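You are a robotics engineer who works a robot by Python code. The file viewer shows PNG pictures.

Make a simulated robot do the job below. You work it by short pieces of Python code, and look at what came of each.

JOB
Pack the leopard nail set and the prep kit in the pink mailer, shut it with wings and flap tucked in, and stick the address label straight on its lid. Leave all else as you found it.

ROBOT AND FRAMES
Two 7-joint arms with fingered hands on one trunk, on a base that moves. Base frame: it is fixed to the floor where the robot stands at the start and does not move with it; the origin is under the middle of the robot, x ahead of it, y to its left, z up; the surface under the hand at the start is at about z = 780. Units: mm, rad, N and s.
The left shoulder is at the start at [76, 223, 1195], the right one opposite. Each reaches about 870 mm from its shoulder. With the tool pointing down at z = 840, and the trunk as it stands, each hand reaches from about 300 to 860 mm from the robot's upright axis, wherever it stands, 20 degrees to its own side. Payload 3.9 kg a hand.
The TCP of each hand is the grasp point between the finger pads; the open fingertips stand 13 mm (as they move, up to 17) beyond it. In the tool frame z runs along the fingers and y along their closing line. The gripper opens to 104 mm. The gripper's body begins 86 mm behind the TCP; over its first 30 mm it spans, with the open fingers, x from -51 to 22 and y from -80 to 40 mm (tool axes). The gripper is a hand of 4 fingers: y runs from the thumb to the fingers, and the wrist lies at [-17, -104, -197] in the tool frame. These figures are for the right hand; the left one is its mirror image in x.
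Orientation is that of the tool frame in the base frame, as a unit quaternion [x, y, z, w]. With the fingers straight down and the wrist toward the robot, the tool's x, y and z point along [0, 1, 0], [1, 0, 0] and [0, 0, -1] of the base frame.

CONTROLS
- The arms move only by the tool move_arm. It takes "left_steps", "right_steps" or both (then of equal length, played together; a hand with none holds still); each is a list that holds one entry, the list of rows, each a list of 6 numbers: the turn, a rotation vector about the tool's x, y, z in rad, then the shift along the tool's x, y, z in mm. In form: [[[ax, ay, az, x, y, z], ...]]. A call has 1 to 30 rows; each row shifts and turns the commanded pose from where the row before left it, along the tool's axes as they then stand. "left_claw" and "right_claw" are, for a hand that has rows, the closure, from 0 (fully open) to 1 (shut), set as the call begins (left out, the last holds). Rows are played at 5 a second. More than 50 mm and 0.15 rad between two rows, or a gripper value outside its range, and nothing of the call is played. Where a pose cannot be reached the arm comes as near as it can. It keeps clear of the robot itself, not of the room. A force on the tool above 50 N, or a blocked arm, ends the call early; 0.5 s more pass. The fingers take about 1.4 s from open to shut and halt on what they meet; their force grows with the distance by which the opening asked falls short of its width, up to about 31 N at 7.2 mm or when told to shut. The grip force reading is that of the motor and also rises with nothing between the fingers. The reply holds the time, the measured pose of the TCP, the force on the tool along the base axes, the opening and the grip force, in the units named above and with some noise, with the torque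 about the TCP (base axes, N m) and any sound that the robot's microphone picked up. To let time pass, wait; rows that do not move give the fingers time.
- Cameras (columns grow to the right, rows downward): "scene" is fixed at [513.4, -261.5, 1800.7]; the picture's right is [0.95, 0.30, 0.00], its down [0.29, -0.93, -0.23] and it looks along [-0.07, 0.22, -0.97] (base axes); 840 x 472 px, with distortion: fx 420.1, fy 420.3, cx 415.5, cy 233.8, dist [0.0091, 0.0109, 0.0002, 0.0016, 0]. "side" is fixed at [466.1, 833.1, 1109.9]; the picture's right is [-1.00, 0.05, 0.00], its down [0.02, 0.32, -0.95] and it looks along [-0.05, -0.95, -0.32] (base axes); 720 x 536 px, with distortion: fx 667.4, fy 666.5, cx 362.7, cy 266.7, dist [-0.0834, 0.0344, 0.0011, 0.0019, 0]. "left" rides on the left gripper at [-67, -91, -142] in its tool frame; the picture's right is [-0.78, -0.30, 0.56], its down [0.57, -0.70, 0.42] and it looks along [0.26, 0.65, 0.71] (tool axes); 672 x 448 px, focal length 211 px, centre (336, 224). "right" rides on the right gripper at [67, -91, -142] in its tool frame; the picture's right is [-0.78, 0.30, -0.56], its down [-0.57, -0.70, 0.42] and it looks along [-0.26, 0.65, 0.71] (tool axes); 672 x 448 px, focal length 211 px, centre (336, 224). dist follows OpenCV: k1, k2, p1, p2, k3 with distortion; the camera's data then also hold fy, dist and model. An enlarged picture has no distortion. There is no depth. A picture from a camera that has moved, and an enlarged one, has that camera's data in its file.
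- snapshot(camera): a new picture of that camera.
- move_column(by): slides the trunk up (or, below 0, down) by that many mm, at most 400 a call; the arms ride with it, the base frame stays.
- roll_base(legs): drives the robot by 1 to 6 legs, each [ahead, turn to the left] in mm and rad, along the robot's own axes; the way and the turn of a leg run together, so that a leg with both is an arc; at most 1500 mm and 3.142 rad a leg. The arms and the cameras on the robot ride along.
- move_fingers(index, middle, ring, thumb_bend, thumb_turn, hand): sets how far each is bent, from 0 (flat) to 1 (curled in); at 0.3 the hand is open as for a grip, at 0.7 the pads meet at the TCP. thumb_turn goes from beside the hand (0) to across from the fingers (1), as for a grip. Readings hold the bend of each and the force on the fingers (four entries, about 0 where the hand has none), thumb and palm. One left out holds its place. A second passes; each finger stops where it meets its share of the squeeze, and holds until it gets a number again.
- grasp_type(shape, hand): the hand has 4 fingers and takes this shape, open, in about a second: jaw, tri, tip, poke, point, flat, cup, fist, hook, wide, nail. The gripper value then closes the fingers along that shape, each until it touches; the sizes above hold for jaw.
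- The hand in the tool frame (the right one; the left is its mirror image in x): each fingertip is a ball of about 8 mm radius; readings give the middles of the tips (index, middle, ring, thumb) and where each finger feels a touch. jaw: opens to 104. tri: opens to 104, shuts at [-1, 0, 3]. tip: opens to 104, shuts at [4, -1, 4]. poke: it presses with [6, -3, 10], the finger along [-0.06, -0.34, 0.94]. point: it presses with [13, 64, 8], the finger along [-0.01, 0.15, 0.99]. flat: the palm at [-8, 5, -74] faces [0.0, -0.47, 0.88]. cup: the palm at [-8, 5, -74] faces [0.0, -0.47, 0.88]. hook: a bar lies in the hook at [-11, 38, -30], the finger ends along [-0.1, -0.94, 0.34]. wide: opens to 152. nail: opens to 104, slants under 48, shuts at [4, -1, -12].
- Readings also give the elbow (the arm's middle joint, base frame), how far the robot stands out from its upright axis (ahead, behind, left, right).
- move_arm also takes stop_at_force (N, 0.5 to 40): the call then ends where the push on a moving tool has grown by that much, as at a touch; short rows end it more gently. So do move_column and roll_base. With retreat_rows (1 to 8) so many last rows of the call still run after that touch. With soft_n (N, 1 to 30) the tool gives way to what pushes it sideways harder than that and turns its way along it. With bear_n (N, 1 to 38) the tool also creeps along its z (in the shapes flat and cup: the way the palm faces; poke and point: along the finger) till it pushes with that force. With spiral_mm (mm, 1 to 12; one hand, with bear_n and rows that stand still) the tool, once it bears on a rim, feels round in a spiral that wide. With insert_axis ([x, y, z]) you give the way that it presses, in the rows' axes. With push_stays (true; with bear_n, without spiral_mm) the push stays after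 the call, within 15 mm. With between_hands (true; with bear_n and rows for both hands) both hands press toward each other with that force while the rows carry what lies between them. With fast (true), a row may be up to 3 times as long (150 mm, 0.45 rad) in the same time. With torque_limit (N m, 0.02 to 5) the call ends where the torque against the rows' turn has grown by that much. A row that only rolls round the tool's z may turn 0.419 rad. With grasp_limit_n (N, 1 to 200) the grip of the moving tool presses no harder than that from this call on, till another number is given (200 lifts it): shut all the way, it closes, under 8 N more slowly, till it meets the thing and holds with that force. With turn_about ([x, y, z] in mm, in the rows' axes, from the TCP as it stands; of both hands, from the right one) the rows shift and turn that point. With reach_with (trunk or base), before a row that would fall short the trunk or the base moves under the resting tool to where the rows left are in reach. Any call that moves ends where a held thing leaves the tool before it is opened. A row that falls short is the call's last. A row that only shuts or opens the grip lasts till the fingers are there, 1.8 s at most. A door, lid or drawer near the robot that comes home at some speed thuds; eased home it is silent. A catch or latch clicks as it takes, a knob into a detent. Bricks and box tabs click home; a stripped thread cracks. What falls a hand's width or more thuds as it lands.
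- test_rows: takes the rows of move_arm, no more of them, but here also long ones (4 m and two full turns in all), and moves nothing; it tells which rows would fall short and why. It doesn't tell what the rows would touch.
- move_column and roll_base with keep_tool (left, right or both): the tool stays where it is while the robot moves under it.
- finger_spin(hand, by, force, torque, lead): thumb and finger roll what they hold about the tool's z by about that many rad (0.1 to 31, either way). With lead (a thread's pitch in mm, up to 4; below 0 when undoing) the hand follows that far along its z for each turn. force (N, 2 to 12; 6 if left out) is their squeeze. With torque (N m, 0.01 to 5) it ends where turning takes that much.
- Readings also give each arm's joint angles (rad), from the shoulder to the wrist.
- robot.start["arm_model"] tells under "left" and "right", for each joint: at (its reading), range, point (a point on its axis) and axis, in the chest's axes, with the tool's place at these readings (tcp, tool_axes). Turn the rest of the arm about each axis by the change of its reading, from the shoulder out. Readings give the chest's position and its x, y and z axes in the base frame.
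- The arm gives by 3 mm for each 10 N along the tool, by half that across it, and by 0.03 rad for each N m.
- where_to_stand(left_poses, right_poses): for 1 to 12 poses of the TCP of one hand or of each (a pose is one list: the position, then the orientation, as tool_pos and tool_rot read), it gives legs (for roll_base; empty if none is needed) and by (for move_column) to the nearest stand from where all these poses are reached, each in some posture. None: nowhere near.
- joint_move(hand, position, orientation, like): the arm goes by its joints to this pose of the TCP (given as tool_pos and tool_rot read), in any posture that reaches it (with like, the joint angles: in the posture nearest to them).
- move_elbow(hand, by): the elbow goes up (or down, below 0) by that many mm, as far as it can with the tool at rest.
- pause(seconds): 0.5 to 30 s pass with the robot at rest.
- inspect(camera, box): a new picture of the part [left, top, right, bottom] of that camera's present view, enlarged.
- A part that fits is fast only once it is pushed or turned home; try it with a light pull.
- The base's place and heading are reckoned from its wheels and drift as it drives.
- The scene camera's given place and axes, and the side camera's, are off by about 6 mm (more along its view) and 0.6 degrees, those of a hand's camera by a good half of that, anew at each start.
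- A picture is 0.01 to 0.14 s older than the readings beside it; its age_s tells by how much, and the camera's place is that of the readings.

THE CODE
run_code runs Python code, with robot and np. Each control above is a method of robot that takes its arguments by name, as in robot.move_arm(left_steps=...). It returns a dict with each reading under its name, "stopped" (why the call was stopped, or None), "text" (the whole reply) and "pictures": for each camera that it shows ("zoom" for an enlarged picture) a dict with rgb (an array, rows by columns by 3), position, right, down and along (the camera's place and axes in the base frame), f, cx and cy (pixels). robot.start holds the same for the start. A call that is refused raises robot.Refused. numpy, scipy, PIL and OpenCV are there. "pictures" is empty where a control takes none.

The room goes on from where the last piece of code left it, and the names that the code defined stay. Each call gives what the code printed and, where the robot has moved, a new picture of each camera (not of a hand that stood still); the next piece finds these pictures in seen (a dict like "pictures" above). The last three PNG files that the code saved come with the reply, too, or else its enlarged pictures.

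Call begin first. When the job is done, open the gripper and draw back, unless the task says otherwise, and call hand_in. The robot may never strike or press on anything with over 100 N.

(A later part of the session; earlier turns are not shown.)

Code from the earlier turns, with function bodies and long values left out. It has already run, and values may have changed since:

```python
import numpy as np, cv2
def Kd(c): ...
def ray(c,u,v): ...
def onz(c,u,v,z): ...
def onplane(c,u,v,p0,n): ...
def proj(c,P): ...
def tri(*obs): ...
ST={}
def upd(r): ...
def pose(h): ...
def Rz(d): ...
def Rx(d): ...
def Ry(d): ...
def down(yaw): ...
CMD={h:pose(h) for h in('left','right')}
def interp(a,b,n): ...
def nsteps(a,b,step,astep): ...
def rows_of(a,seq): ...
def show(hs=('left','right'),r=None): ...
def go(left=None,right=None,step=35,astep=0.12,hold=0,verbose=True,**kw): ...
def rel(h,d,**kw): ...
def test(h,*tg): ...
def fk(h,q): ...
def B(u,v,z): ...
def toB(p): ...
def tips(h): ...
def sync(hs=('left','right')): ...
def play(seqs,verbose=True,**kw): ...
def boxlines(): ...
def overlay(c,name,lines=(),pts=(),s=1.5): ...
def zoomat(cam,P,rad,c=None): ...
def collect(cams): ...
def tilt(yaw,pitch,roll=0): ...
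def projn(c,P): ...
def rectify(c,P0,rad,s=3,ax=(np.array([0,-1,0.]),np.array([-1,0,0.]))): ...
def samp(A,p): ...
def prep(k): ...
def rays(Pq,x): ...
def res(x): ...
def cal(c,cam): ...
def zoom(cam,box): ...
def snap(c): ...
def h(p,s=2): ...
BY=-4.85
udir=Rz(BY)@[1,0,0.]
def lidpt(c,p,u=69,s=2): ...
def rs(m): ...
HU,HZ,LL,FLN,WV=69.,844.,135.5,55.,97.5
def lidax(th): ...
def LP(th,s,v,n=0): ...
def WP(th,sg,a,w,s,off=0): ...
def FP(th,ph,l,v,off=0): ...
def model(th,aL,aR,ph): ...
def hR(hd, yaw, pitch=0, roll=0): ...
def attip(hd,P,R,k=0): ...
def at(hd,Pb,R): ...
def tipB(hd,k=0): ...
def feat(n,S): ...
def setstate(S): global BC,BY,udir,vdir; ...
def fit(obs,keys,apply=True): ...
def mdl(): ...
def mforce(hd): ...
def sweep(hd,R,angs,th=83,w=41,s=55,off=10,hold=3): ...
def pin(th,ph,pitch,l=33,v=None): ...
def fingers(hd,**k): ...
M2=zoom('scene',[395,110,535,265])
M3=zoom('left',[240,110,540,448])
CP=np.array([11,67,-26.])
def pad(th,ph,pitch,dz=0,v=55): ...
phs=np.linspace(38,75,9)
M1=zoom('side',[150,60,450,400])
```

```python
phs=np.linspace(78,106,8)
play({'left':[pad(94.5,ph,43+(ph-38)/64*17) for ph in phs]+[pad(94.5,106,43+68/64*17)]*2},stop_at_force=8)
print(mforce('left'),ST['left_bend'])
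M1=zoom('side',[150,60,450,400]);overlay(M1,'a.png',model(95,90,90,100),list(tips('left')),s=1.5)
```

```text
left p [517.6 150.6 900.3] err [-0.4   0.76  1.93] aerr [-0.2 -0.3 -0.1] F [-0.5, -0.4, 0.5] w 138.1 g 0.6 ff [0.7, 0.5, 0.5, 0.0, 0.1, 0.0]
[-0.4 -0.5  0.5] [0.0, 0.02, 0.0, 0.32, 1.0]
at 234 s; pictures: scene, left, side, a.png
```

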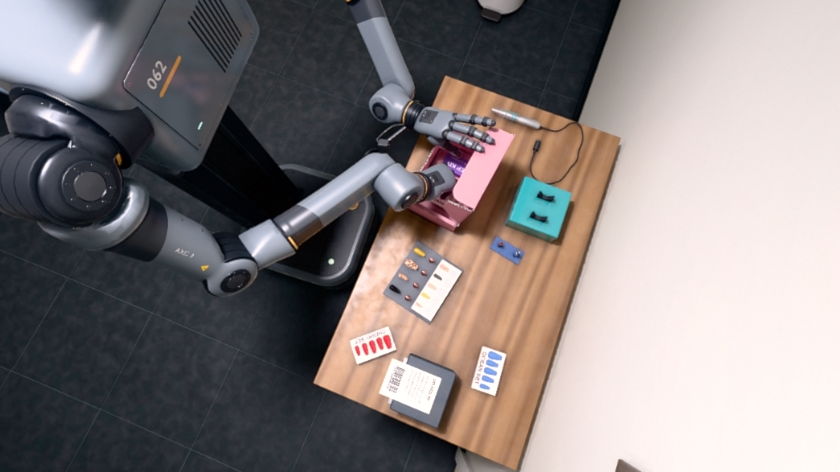

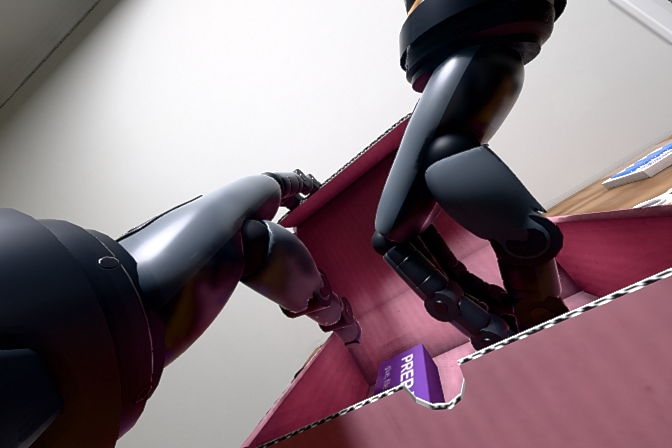

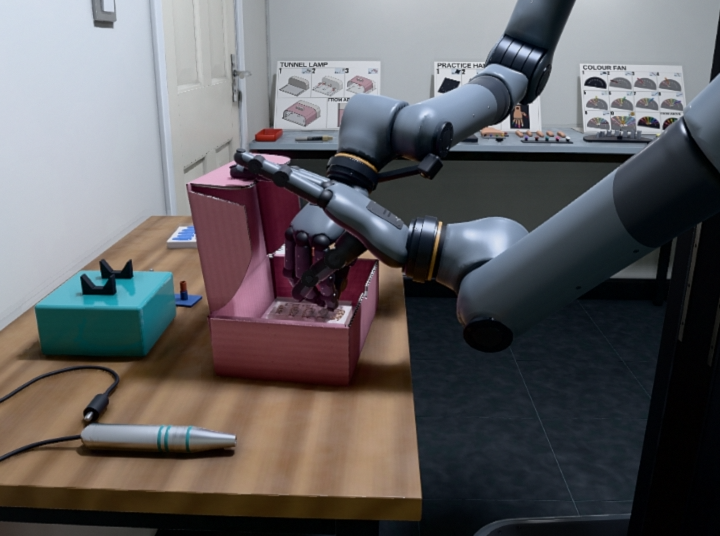

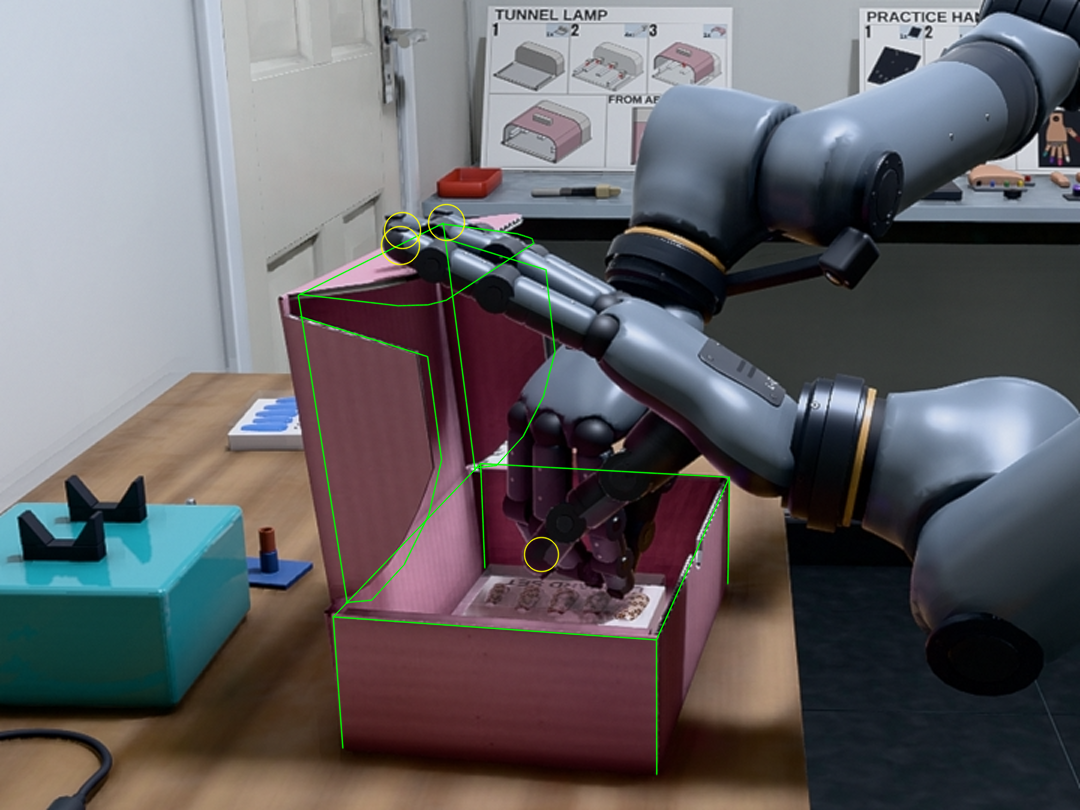

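```python
go(left=(CMD['left'][0]+Rz(BY)@[-15,0,35],hR('left',0,50)),step=6)
go(left=(CMD['left'][0]+Rz(BY)@[-25,20,55],hR('left',0,40)),step=12,hold=2)
M1=zoom('side',[150,60,450,400]);overlay(M1,'a.png',model(95,90,90,65),list(tips('left')),s=1.5)
M2=zoom('scene',[395,110,535,265]);overlay(M2,'b.png',model(95,90,90,65),list(tips('left')),s=1.3)
```

```text
left p [502.3 153.3 935.2] err [-1.04  0.26  1.83] aerr [-0.2 -0.2 -0.1] F [-0.6, 0.2, 0.1] w 133.4 g 0.0 ff [0.1, 0.0, 0.0, 0.1, 0.0, 0.1]
left p [482.2 178.1 987.6] err [-0.97  0.2  -0.77] aerr [-0.3  0.1 -0.1] F [-0.5, -1.0, -0.2] w 133.5 g 0.0 ff [0.0, 0.0, 0.0, 0.1, 0.0, 0.0]
at 238 s; pictures: scene, left, side, a.png, b.png
```

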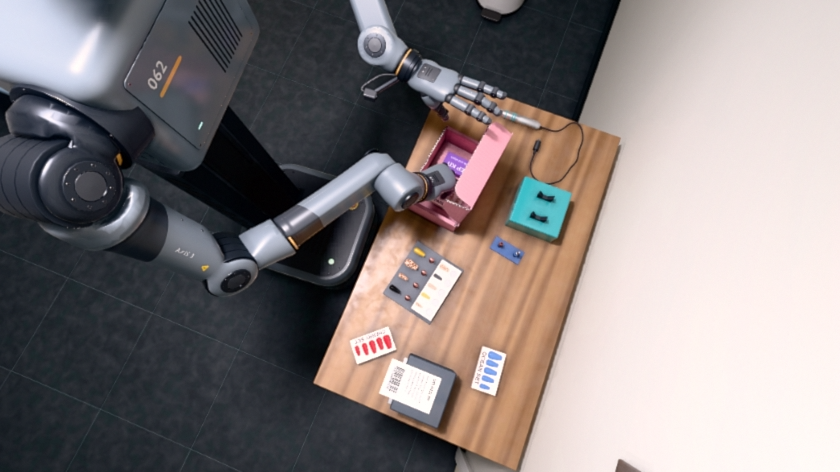

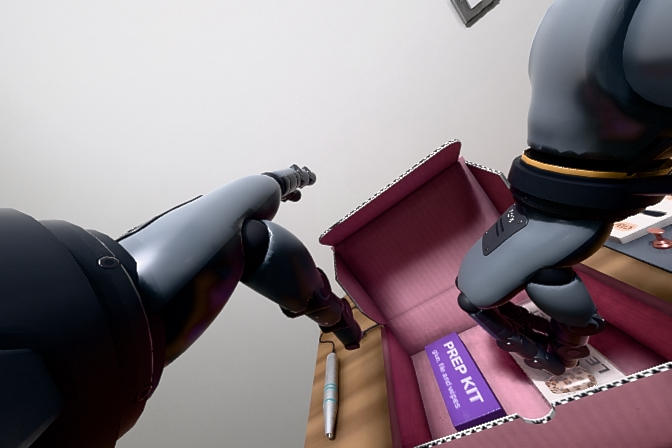

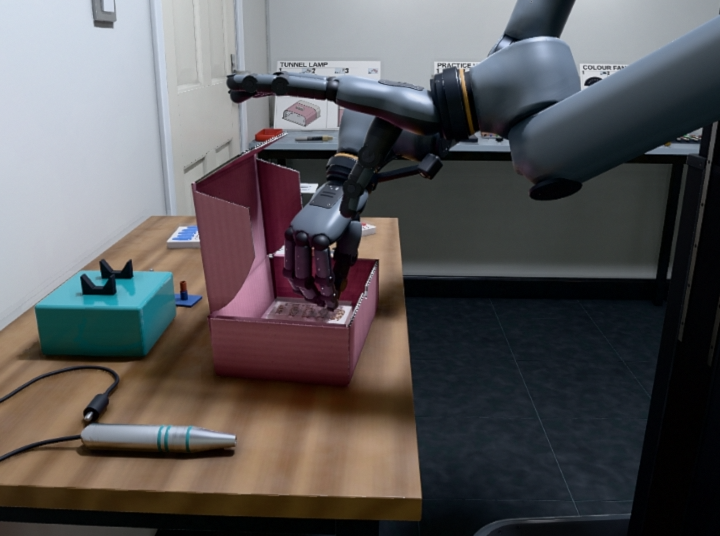

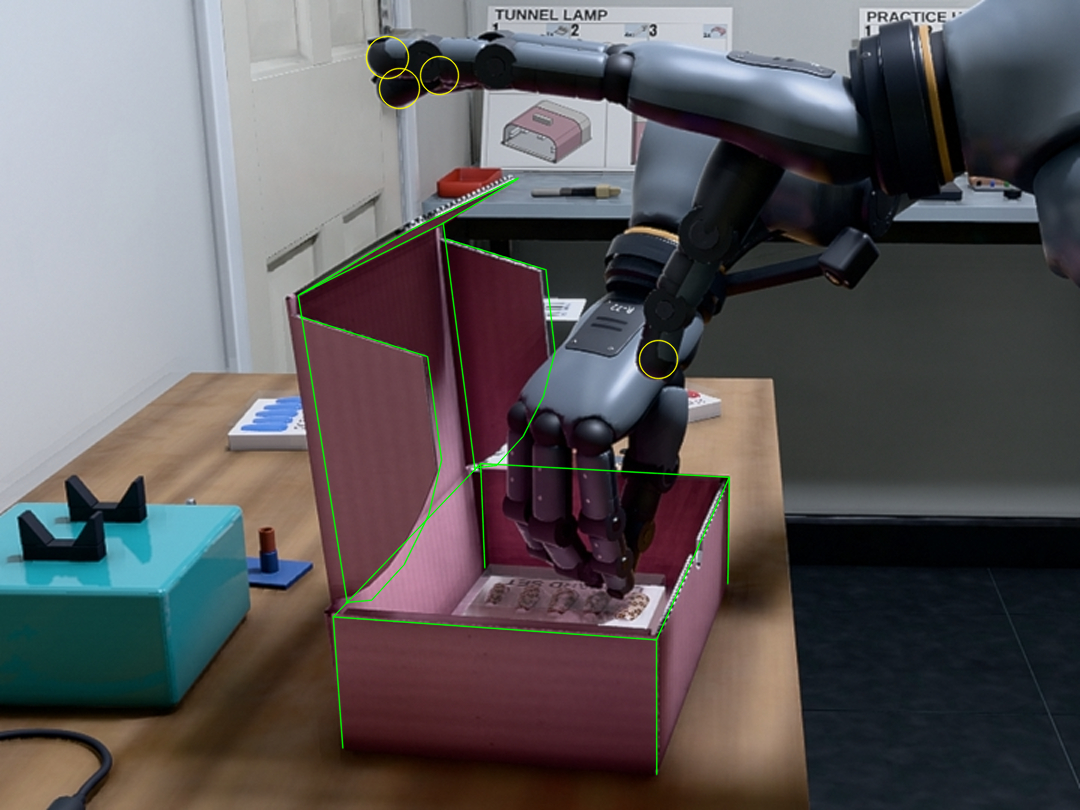

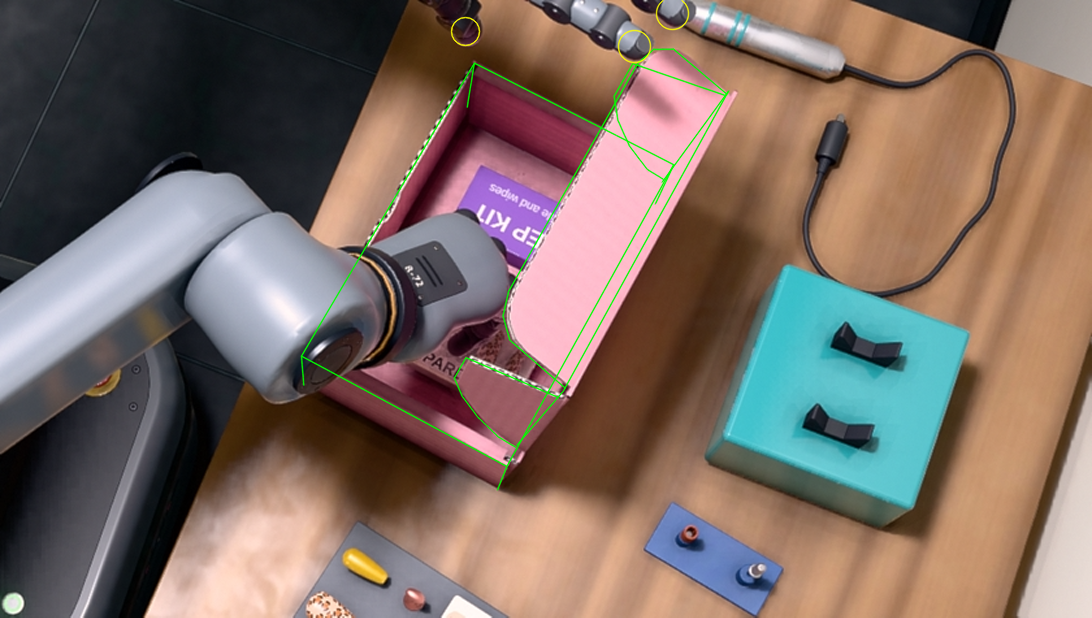

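```python
setstate(dict(th=95.5,ph=63))
sync(['right'])
go(right=(CMD['right'][0]+[0,0,30],None),step=8)
go(right=(B(-50,-45,900),None),step=15)
go(left=(CMD['left'][0]+Rz(BY)@[0,25,20],None),right=(B(-60,-70,985),None),step=25)
go(right=(B(-20,-220,990),hR('right',75)),step=30)
sync()
TIPL=np.array([-16.1,93.0,-20.7])
for yaw in(0,20):
    R=hR('left',yaw,20)
    test('left',(B(-110,0,950)-R@TIPL,R),(B(-75,0,890)-R@TIPL,R),(B(-70,0,858)-R@TIPL,R))
test('right',(B(60,-20,990),hR('right',80)),(B(45,-10,885),hR('right',80)),(B(35,-10,858),hR('right',80)))
```

```text
right p [462.2  77.7 839.7] err [-2.3 -0.2 -4.9] aerr [-0.3  0.5  0. ] F [-0.4, -0.9, -0.8] w 0.0 g 11.9 ff [0.0, 0.0, 0.0, 0.0, 0.0, 0.0]
right p [433.3  73.9 894.8] err [-1.49 -2.99 -5.2 ] aerr [-0.3  0.5  0. ] F [-0.1, -1.2, -0.6] w 0.0 g 11.7 ff [0.0, 0.0, 0.1, 0.0, 0.0, 0.0]
left p [ 488.5  203.2 1007.1] err [ 0.01  0.87 -1.27] aerr [-0.4  0.2 -0.2] F [-0.3, -0.8, 0.1] w 132.0 g 0.1 ff [0.0, 0.1, 0.0, 0.0, 0.0, 0.0]
right p [420.2  53.4 980.2] err [ 0.51 -1.19 -4.8 ] aerr [-0.2  0.4  0. ] F [0.1, 0.2, 0.1] w 0.0 g 11.7 ff [0.0, 0.0, 0.0, 0.0, 0.0, 0.1]
right p [ 425.6 -101.6  987.5] err [-1.24 -1.11 -2.5 ] aerr [-0.6  0.1 -0.3] F [-0.3, -0.6, 0.2] w 0.0 g 12.1 ff [0.0, 0.0, 0.0, 0.1, 0.1, 0.0]
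every row is in reach
left fingertips at the last pose, as now bent (base frame): [[425.0, 126.0, 859.0], [437.0, 151.0, 853.0], [441.0, 178.0, 869.0], [306.0, 175.0, 788.0]]
every row is in reach
left fingertips at the last pose, as now bent (base frame): [[425.0, 126.0, 860.0], [445.0, 145.0, 854.0], [458.0, 170.0, 869.0], [330.0, 213.0, 788.0]]
every row is in reach
right fingertips at the last pose, as now bent (base frame): [[519.0, 100.0, 853.0], [536.0, 92.0, 854.0], [554.0, 86.0, 857.0], [523.0, 89.0, 855.0]]
at 245 s; pictures: scene, right, left, side
```

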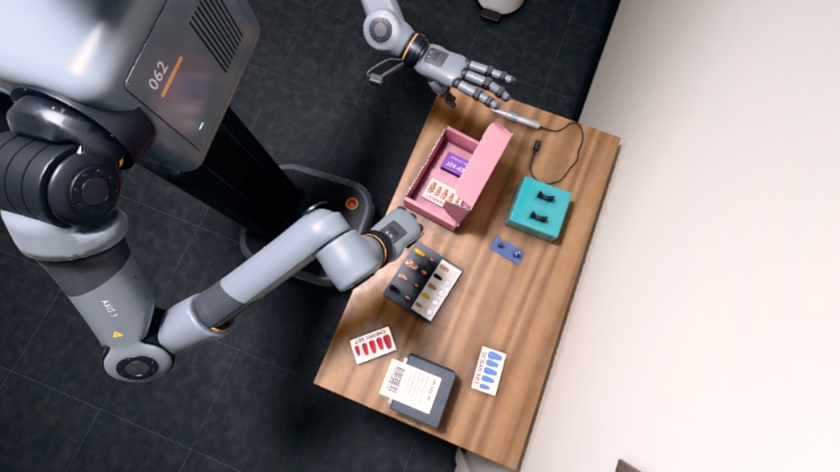

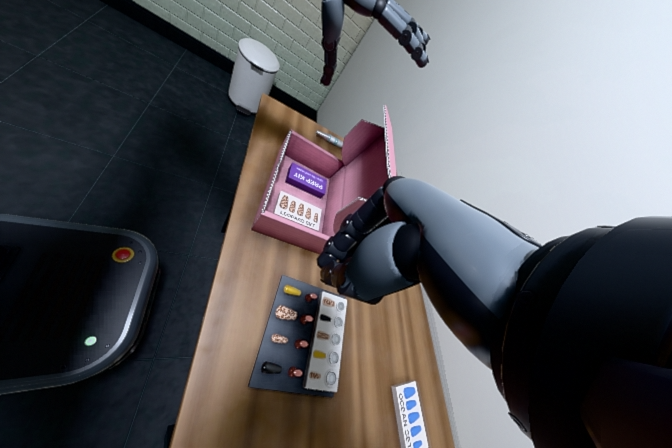

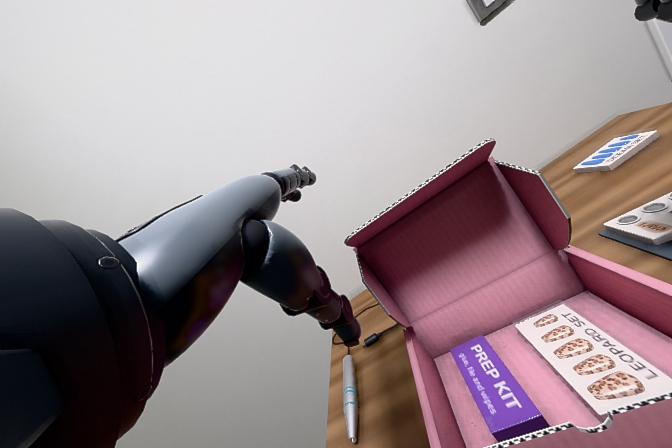

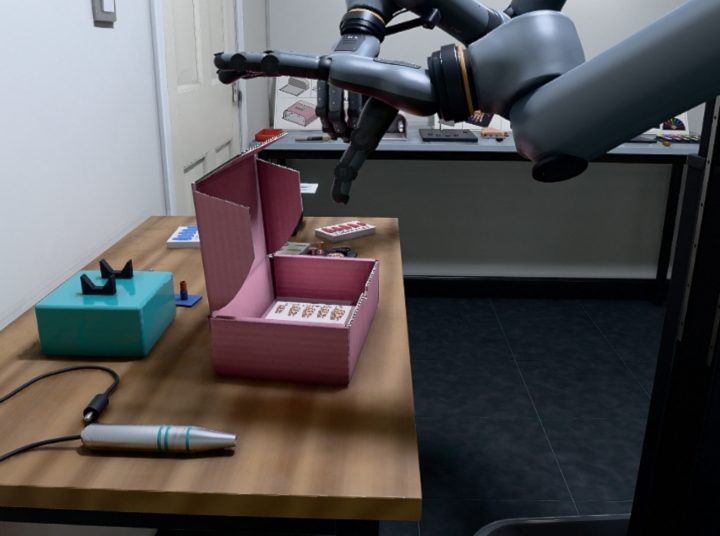

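```python
fingers('left',index=0.04,middle=0.03,ring=0.04,thumb_bend=0.2)
RP=hR('left',0,40);CP2=np.array([11,73,-22.])
def padc(th,ph=73,dz=0,v=25):
    c=LP(th,LL+1,v,-1.5);c[2]+=max(0,55*np.sin(np.radians(th-ph)))+dz
    return (B(*c)-RP@CP2,RP)
go(left=padc(95,63,12),step=15)
go(left=padc(95,63,0),step=6)
ths=np.linspace(94,65,13)
play({'left':[padc(t,min(73,63+(95-t))) for t in ths]+[padc(65)]*2},stop_at_force=6)
print(mforce('left'))
M1=zoom('side',[150,100,450,400]);overlay(M1,'a.png',model(65,90,90,65),list(tips('left')),s=1.5)
M2=zoom('scene',[385,110,525,265]);overlay(M2,'b.png',model(65,90,90,65),list(tips('left')),s=1.3)
```

```text
left [0.04, 0.03, 0.04, 0.28, 1.0] [[-15.4, 92.6, -20.2], [10.7, 101.8, -14.9], [38.4, 93.0, -18.9], [8.5, -67.1, -3.0]]
left p [536.5 116.3 958.6] err [0.62 1.06 1.38] aerr [ 0.4 -0.1  0.3] F [0.1, 0.3, -0.6] w 146.8 g 0.0 ff [0.0, 0.0, 0.0, 0.1, 0.0, 0.0]
left p [535.6 116.6 948.2] err [-0.28  1.36  2.98] aerr [0.2 0.1 0.3] F [0.6, 0.3, 0.4] w 146.8 g 0.1 ff [0.1, 0.1, 0.0, 0.0, 0.0, 0.0]
left p [467.3 131.5 907.7] err [-0.46  1.42  3.13] aerr [ 0.5 -0.6  0.2] F [0.1, -0.8, 3.5] w 149.3 g 1.7 ff [0.0, 0.1, 3.1, 0.1, 0.0, 0.0]
[ 0.27 -0.76  3.5 ]
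at 254 s; pictures: scene, left, side, a.png, b.png
```

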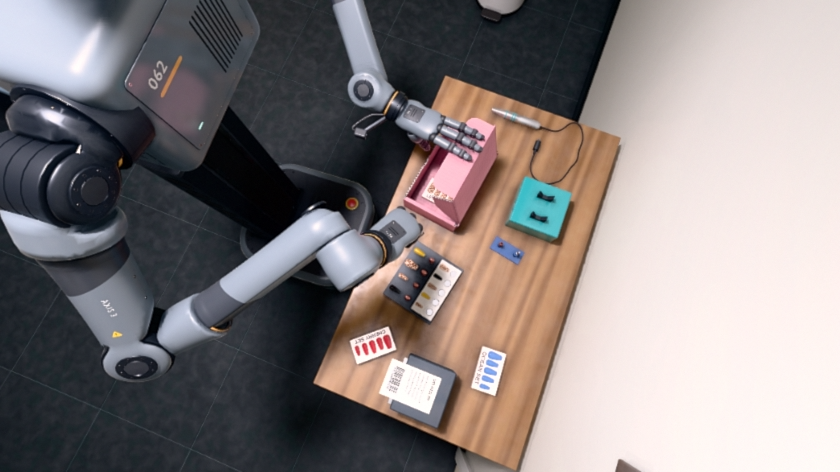

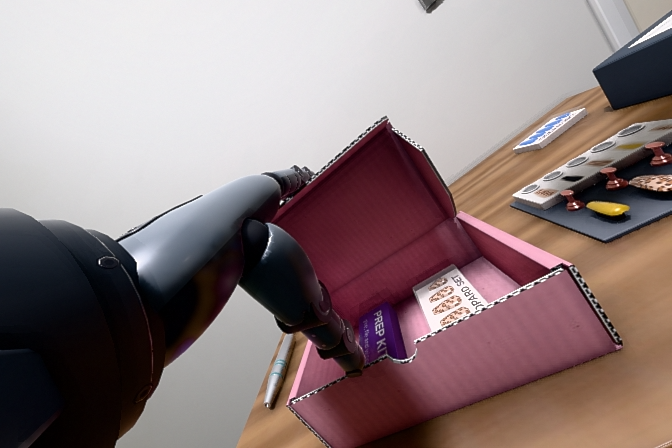

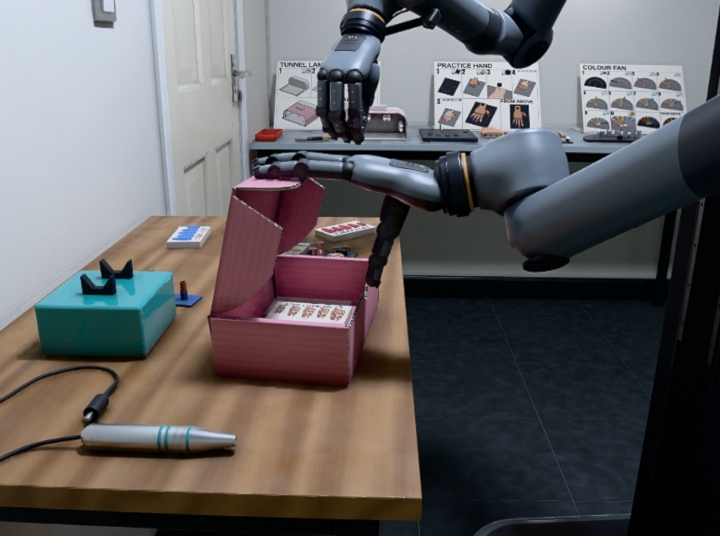

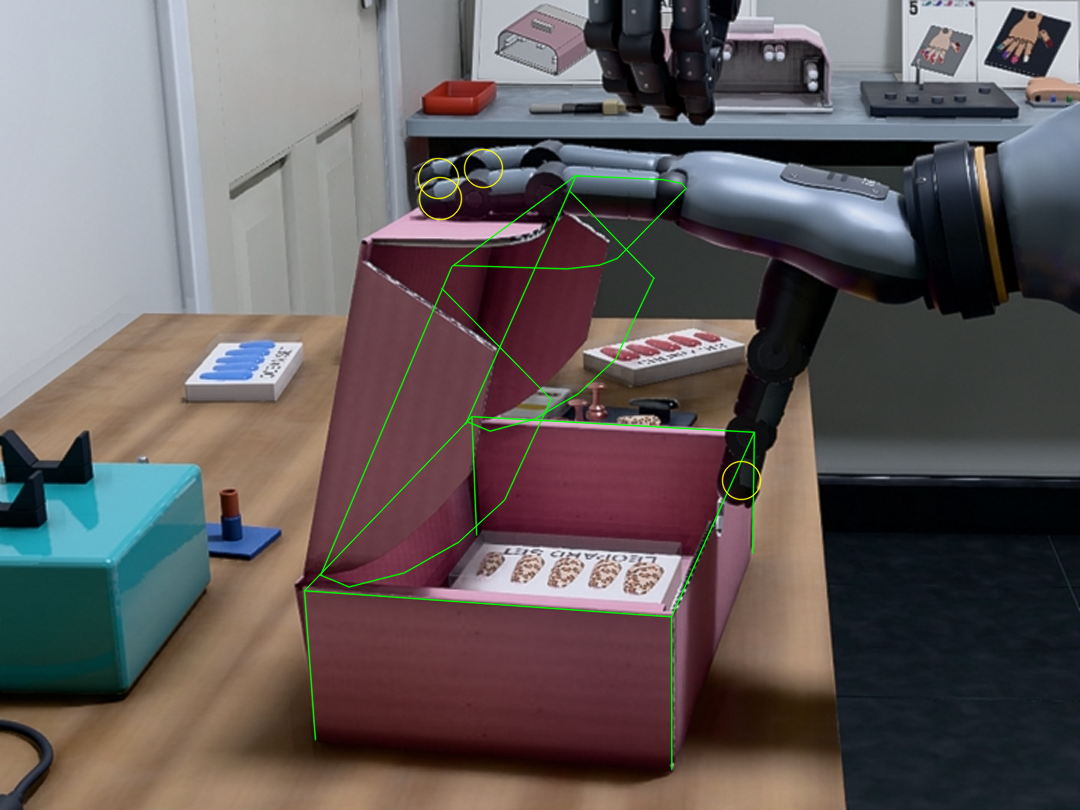

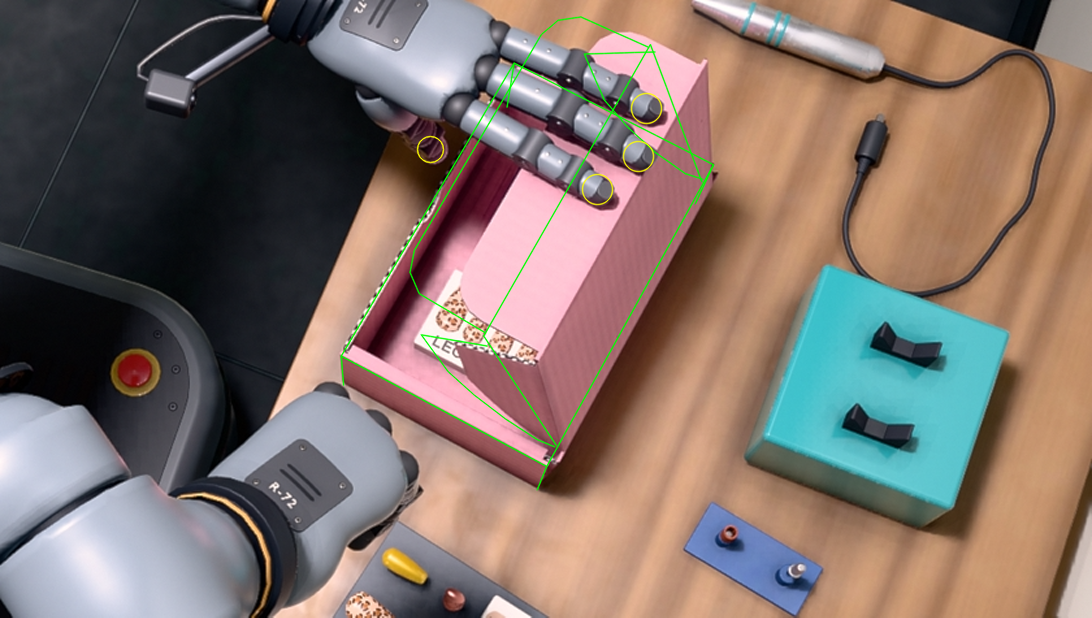

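```python
N1=zoom('side',[190,240,310,330]);N2=zoomat('left',B(55,-98,850),35);N3=zoomat('scene',B(55,-98,850),40)
```

```text
at 254 s; pictures: 389_zoom.png, 391_zoom.png, 393_zoom.png
```

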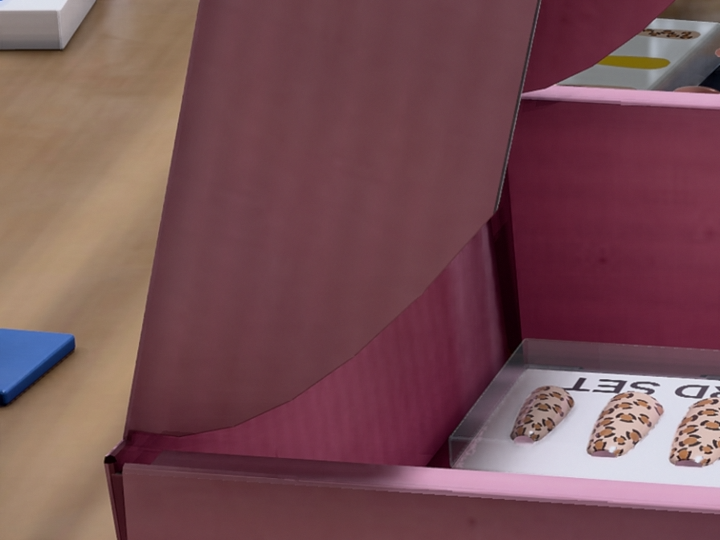

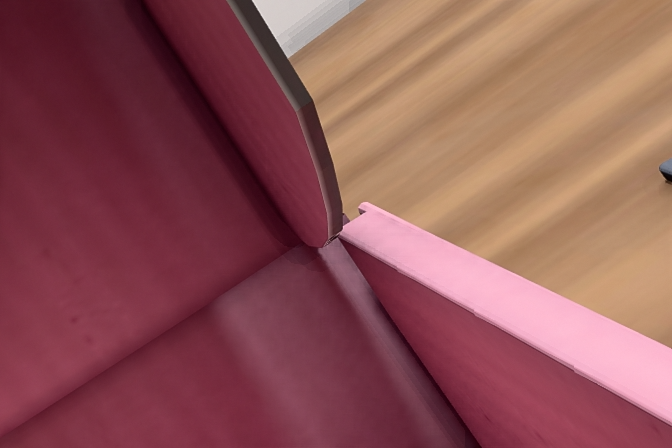

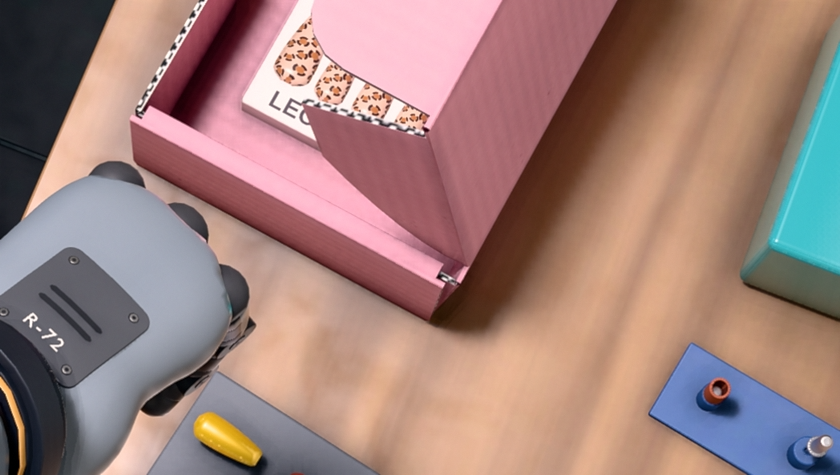

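```python
CP2=np.array([11,63,-30.])
print([tipB('left',k) for k in range(3)])
go(left=padc(77,dz=-2),step=6)
print([tipB('left',k) for k in range(3)],mforce('left'))
def padv(th,lag):
    p,R=padc(th);return (p+lag*udir,R)
play({'left':[padv(t,6) for t in np.linspace(74,50,11)]+[padv(50,6)]*2},stop_at_force=7)
print(mforce('left'))
M1=zoom('side',[150,100,450,400]);overlay(M1,'a.png',model(50,90,90,65),list(tips('left')),s=1.5)
M2=zoom('scene',[385,110,525,265]);overlay(M2,'b.png',model(50,90,90,65),list(tips('left')),s=1.3)
```

```text
[array([ 27.68,  -1.75, 985.17]), array([ 37.91,  25.49, 985.18]), array([ 28.52,  53.18, 982.78])]
left p [507.1 121.5 918.1] err [ 0.37 -0.09  2.4 ] aerr [ 0.1 -0.3  0.1] F [-0.7, 0.6, 1.7] w 144.6 g 0.9 ff [1.8, 0.1, 0.1, 0.0, 0.0, 0.0]
[array([ 67.97,  -2.24, 989.33]), array([ 79.21,  24.56, 995.28]), array([ 69.73,  52.34, 999.55])] [-0.81  0.44  1.7 ]
left p [469.6 130.6 905.3] err [0. 0. 0.] aerr [0. 0. 0.] F [-0.7, -0.2, 6.2] w 147.1 g 2.9 ff [5.2, 1.1, 0.0, 0.0, 0.0, 0.0]
STOPPED stopped in row 10 (left hand): the force on the tool changed by as much as was asked; the commanded pose now lies on the row's line, as far along as the tool got
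[-0.64 -0.34  6.2 ]
at 259 s; pictures: scene, side, a.png, b.png
```

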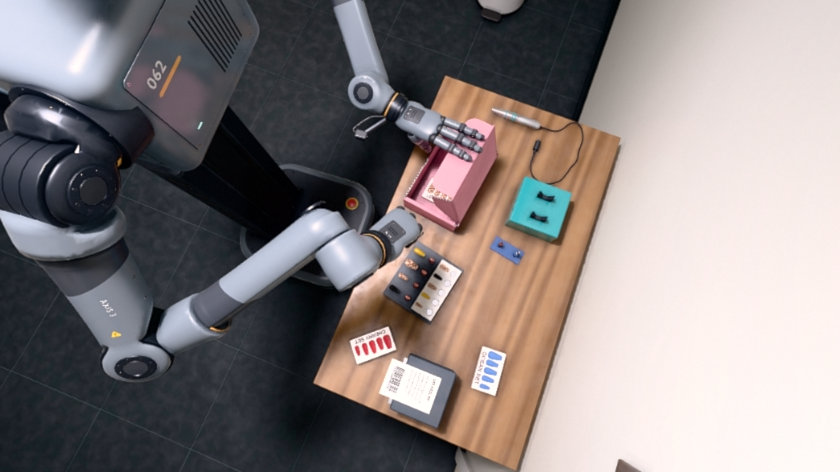

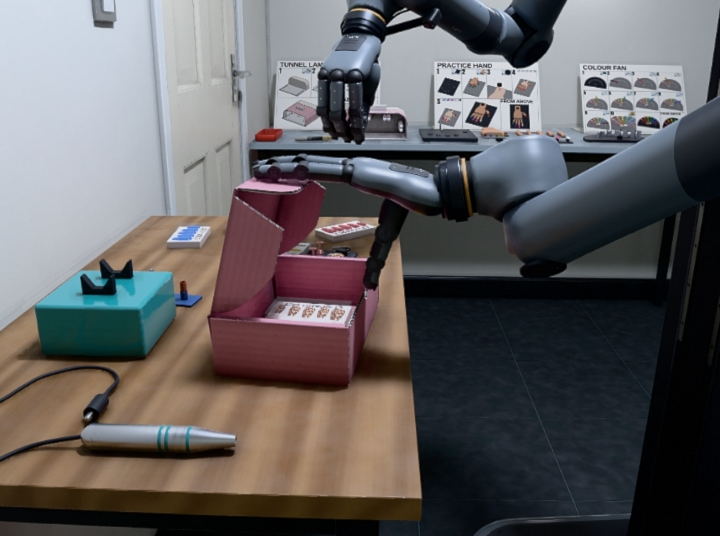

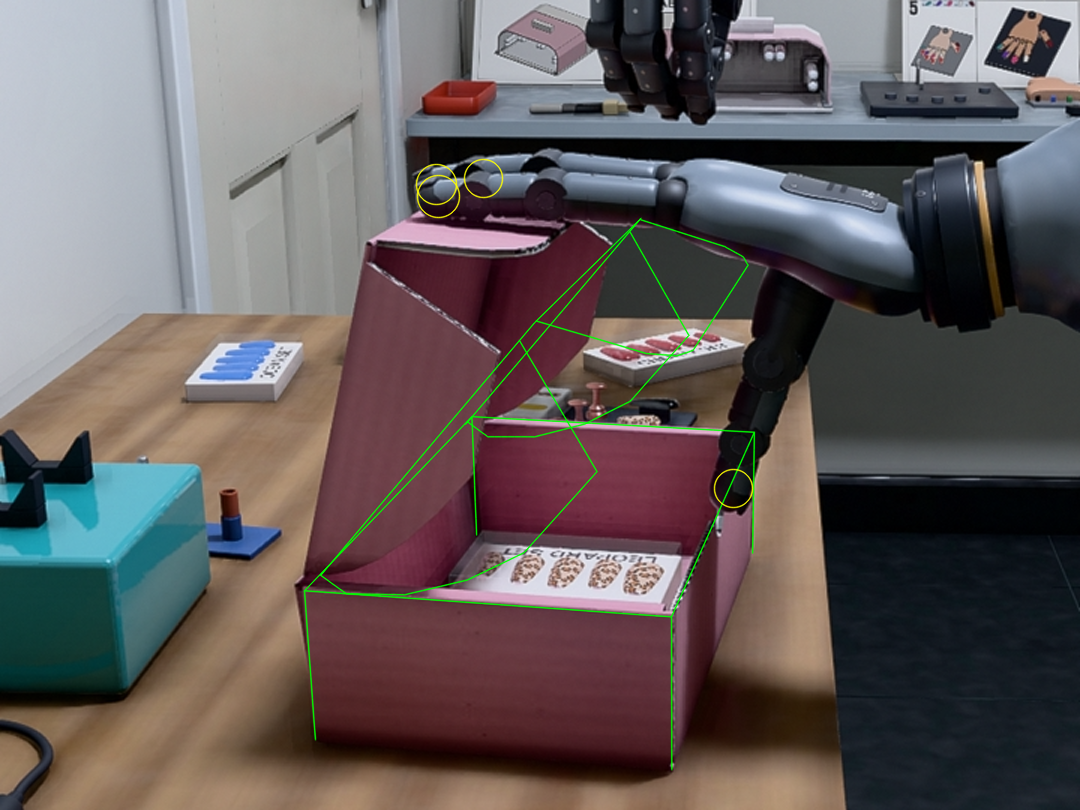

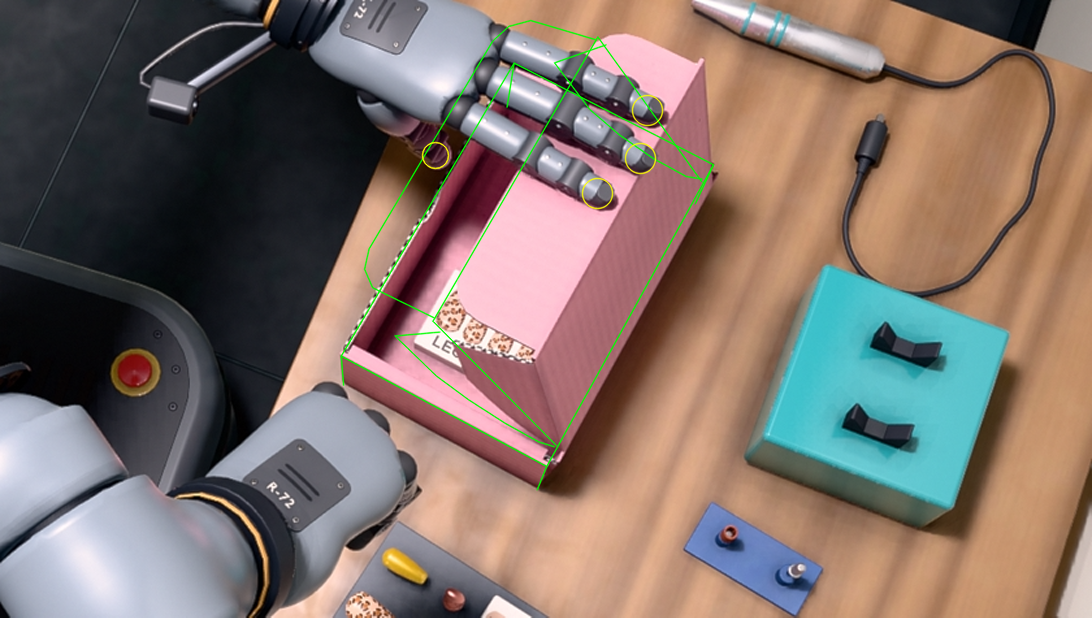

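```python
go(left=(CMD['left'][0]+[0,0,22],None),step=6)
sync(['left'])
RP=hR('left',0,23)
def padc(th,dz=0,v=20,lag=0):
    c=LP(th,LL+1,v,-1.5);c[2]+=dz;c[0]+=lag
    return (B(*c)-RP@CP2,RP)
go(left=padc(88,dz=30),step=12,hold=1)
M1=zoom('side',[150,100,450,400]);overlay(M1,'a.png',model(88,90,90,65),list(tips('left')),s=1.5)
```

```text
left p [472.6 131.  920.8] err [ 3.   0.4 -6.5] aerr [ 0.1  1.7 -0.1] F [-0.2, 0.6, 0.7] w 145.8 g 0.4 ff [0.4, 0.0, 0.1, 0.1, 0.1, 0.0]
left p [514.6 113.4 957.1] err [ 0.45 -1.46 -1.14] aerr [-0.   0.3 -0.1] F [0.5, -0.2, 0.0] w 146.7 g 0.1 ff [0.1, 0.1, 0.1, 0.0, 0.0, 0.1]
at 263 s; pictures: scene, left, side, a.png
```

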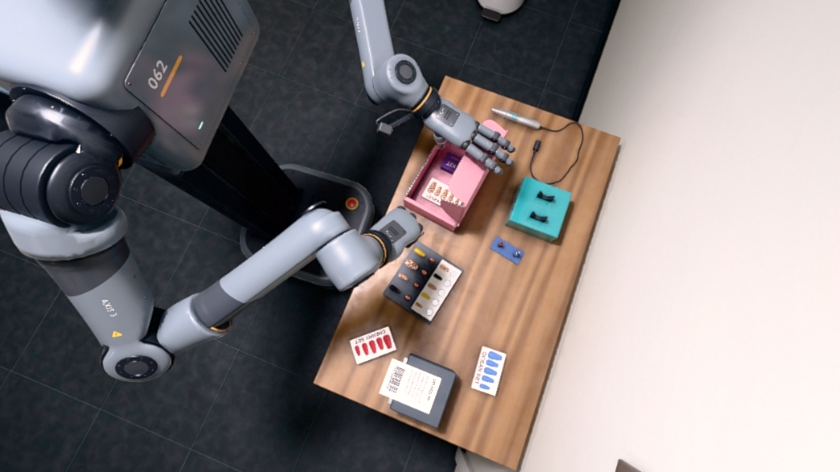

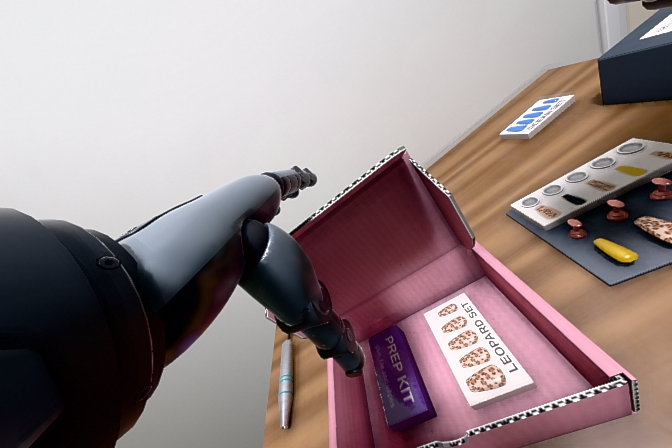

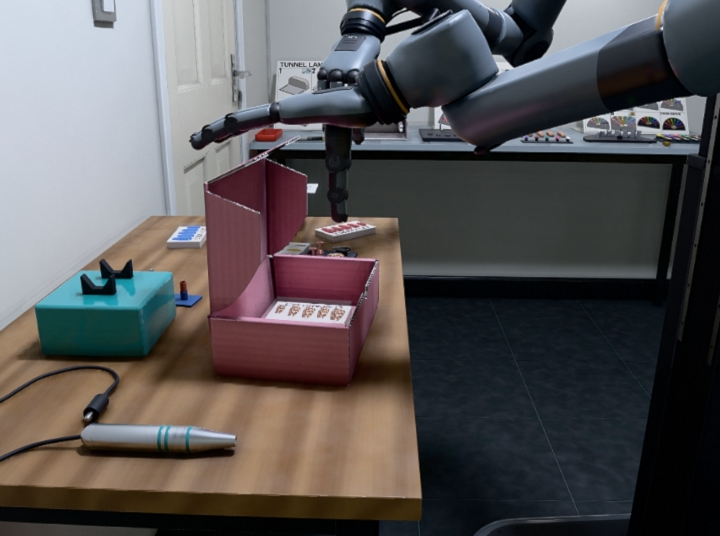

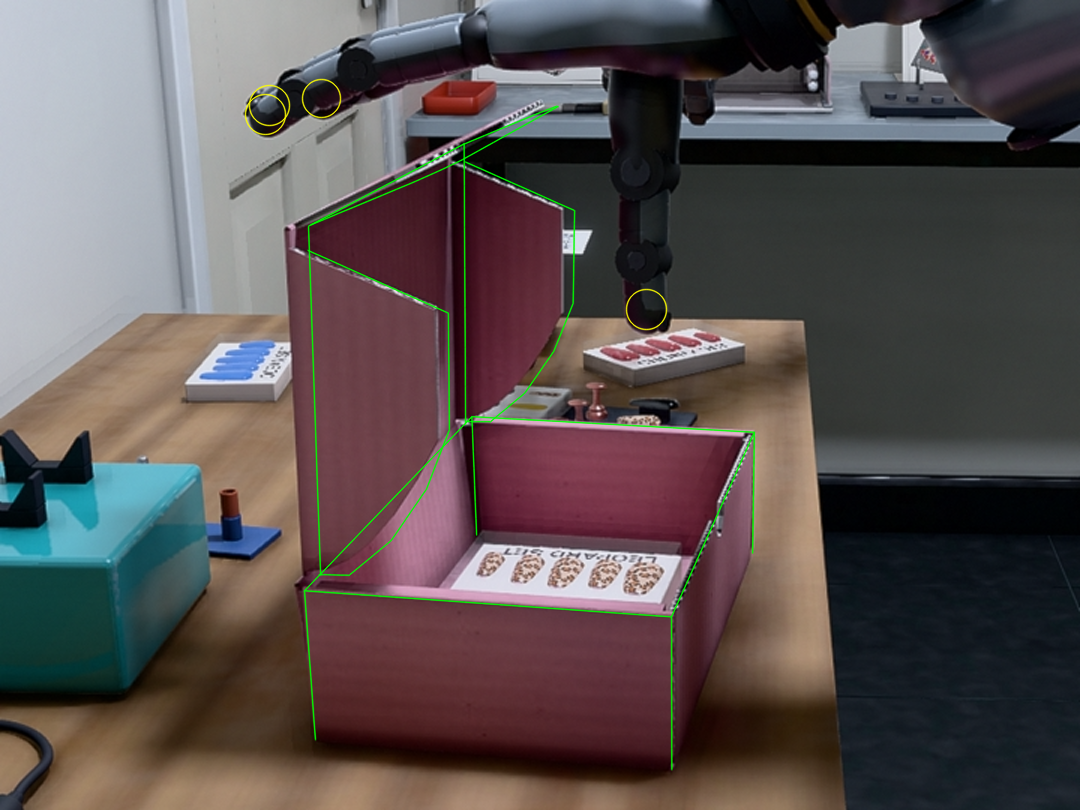

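```python
go(left=padc(88,dz=0,lag=3),step=6)
print(mforce('left'))
play({'left':[padc(t,dz=-4,lag=3) for t in np.linspace(86,62,11)]+[padc(62,dz=-4,lag=3)]*2},stop_at_force=8)
print(mforce('left'),[tipB('left',k) for k in range(3)])
M1=zoom('side',[150,100,450,400]);overlay(M1,'a.png',model(62,90,90,65),list(tips('left')),s=1.5)
```

```text
left p [517.5 112.9 927.2] err [ 0.41 -1.32 -1.04] aerr [-0.   0.3 -0.1] F [0.0, 0.1, 1.4] w 146.7 g 0.5 ff [0.8, 0.0, 0.0, 0.0, 0.0, 0.1]
[-0.02  0.1   1.4 ]
left p [458.7 125.6 911.5] err [-0.26 -1.29  2.5 ] aerr [ 0.1 -0.7 -0.1] F [-0.8, -0.3, 5.9] w 144.8 g 2.0 ff [1.4, 0.0, 3.6, 0.0, 0.1, 0.1]
[-0.72 -0.46  5.9 ] [array([ 38.84,  -8.58, 963.8 ]), array([ 50.79,  17.29, 966.4 ]), array([ 38.72,  45.33, 962.54])]
at 268 s; pictures: scene, left, side, a.png
```

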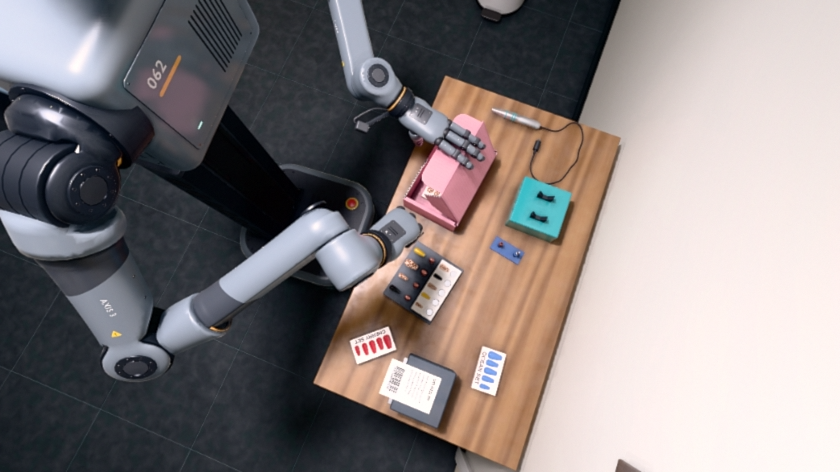

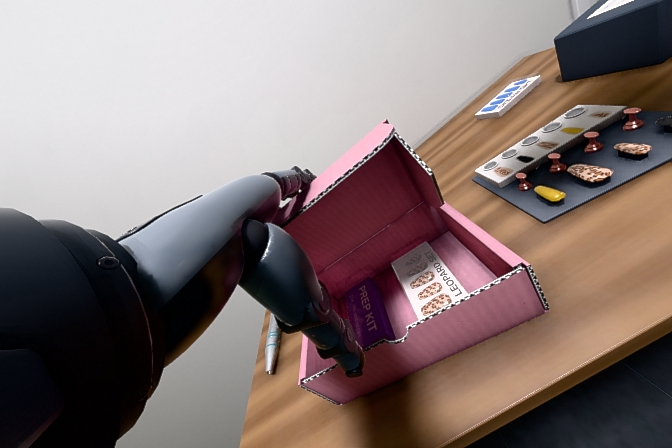

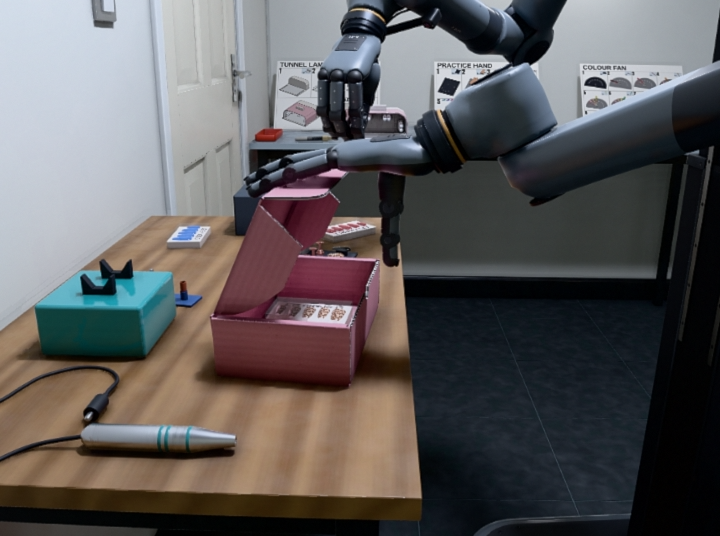

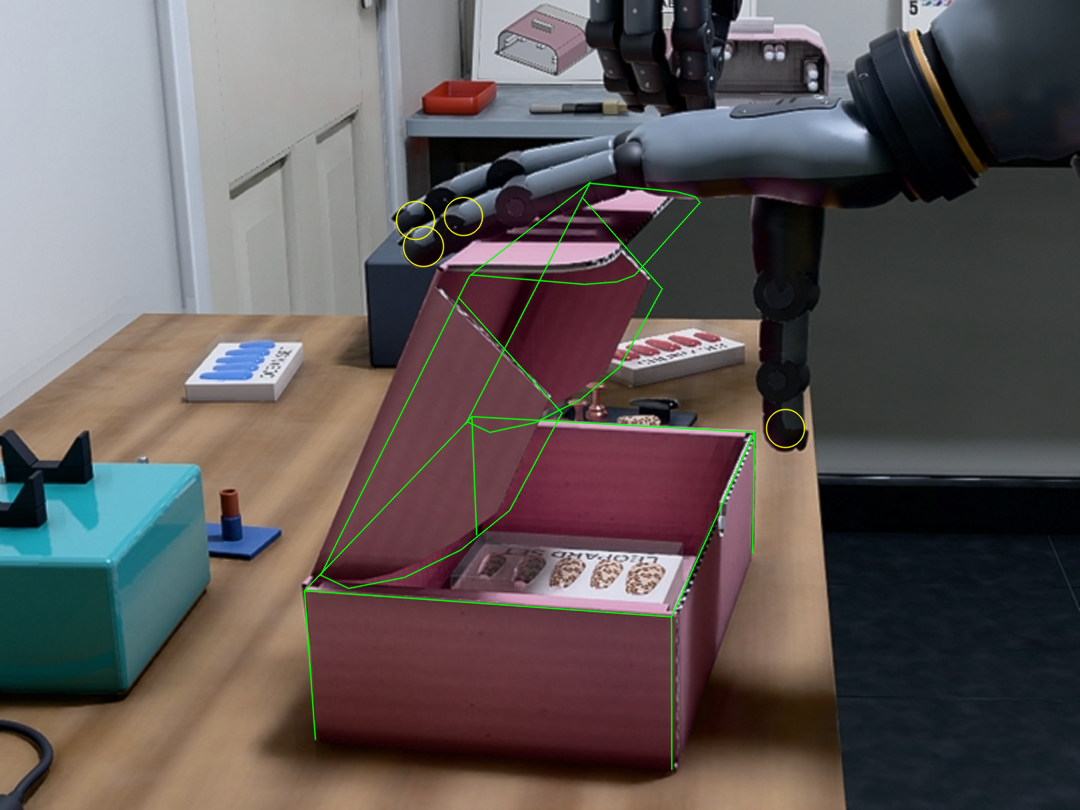

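```python
play({'left':[padc(t,dz=-4,lag=2) for t in np.linspace(60,36,12)]+[padc(36,dz=-4,lag=2)]*2},stop_at_force=6)
print(mforce('left'),[tipB('left',k) for k in range(4)])
M1=zoom('side',[180,160,440,400]);overlay(M1,'a.png',model(36,90,90,63),list(tips('left')),s=1.5)
M2=zoom('scene',[385,110,525,265]);overlay(M2,'b.png',model(36,90,90,63),list(tips('left')),s=1.3)
M3=zoomat('right',B(0,-60,870),110);overlay(M3,'c.png',model(36,90,90,63),list(tips('left')),s=1.5)
```

```text
left p [412.9 138.4 868.6] err [ 0.64  1.34 -0.62] aerr [ 0.   0.2 -0. ] F [-0.2, -0.2, 1.3] w 146.2 g 1.1 ff [1.6, 0.1, 0.1, 0.0, 0.1, 0.1]
[-0.15 -0.24  1.3 ] [array([ -7.85,  -5.31, 921.63]), array([  4.08,  20.38, 922.19]), array([ -8.85,  49.29, 920.23]), array([-147.5 ,   18.99,  845.37])]
at 271 s; pictures: scene, left, side, a.png, b.png, c.png
```

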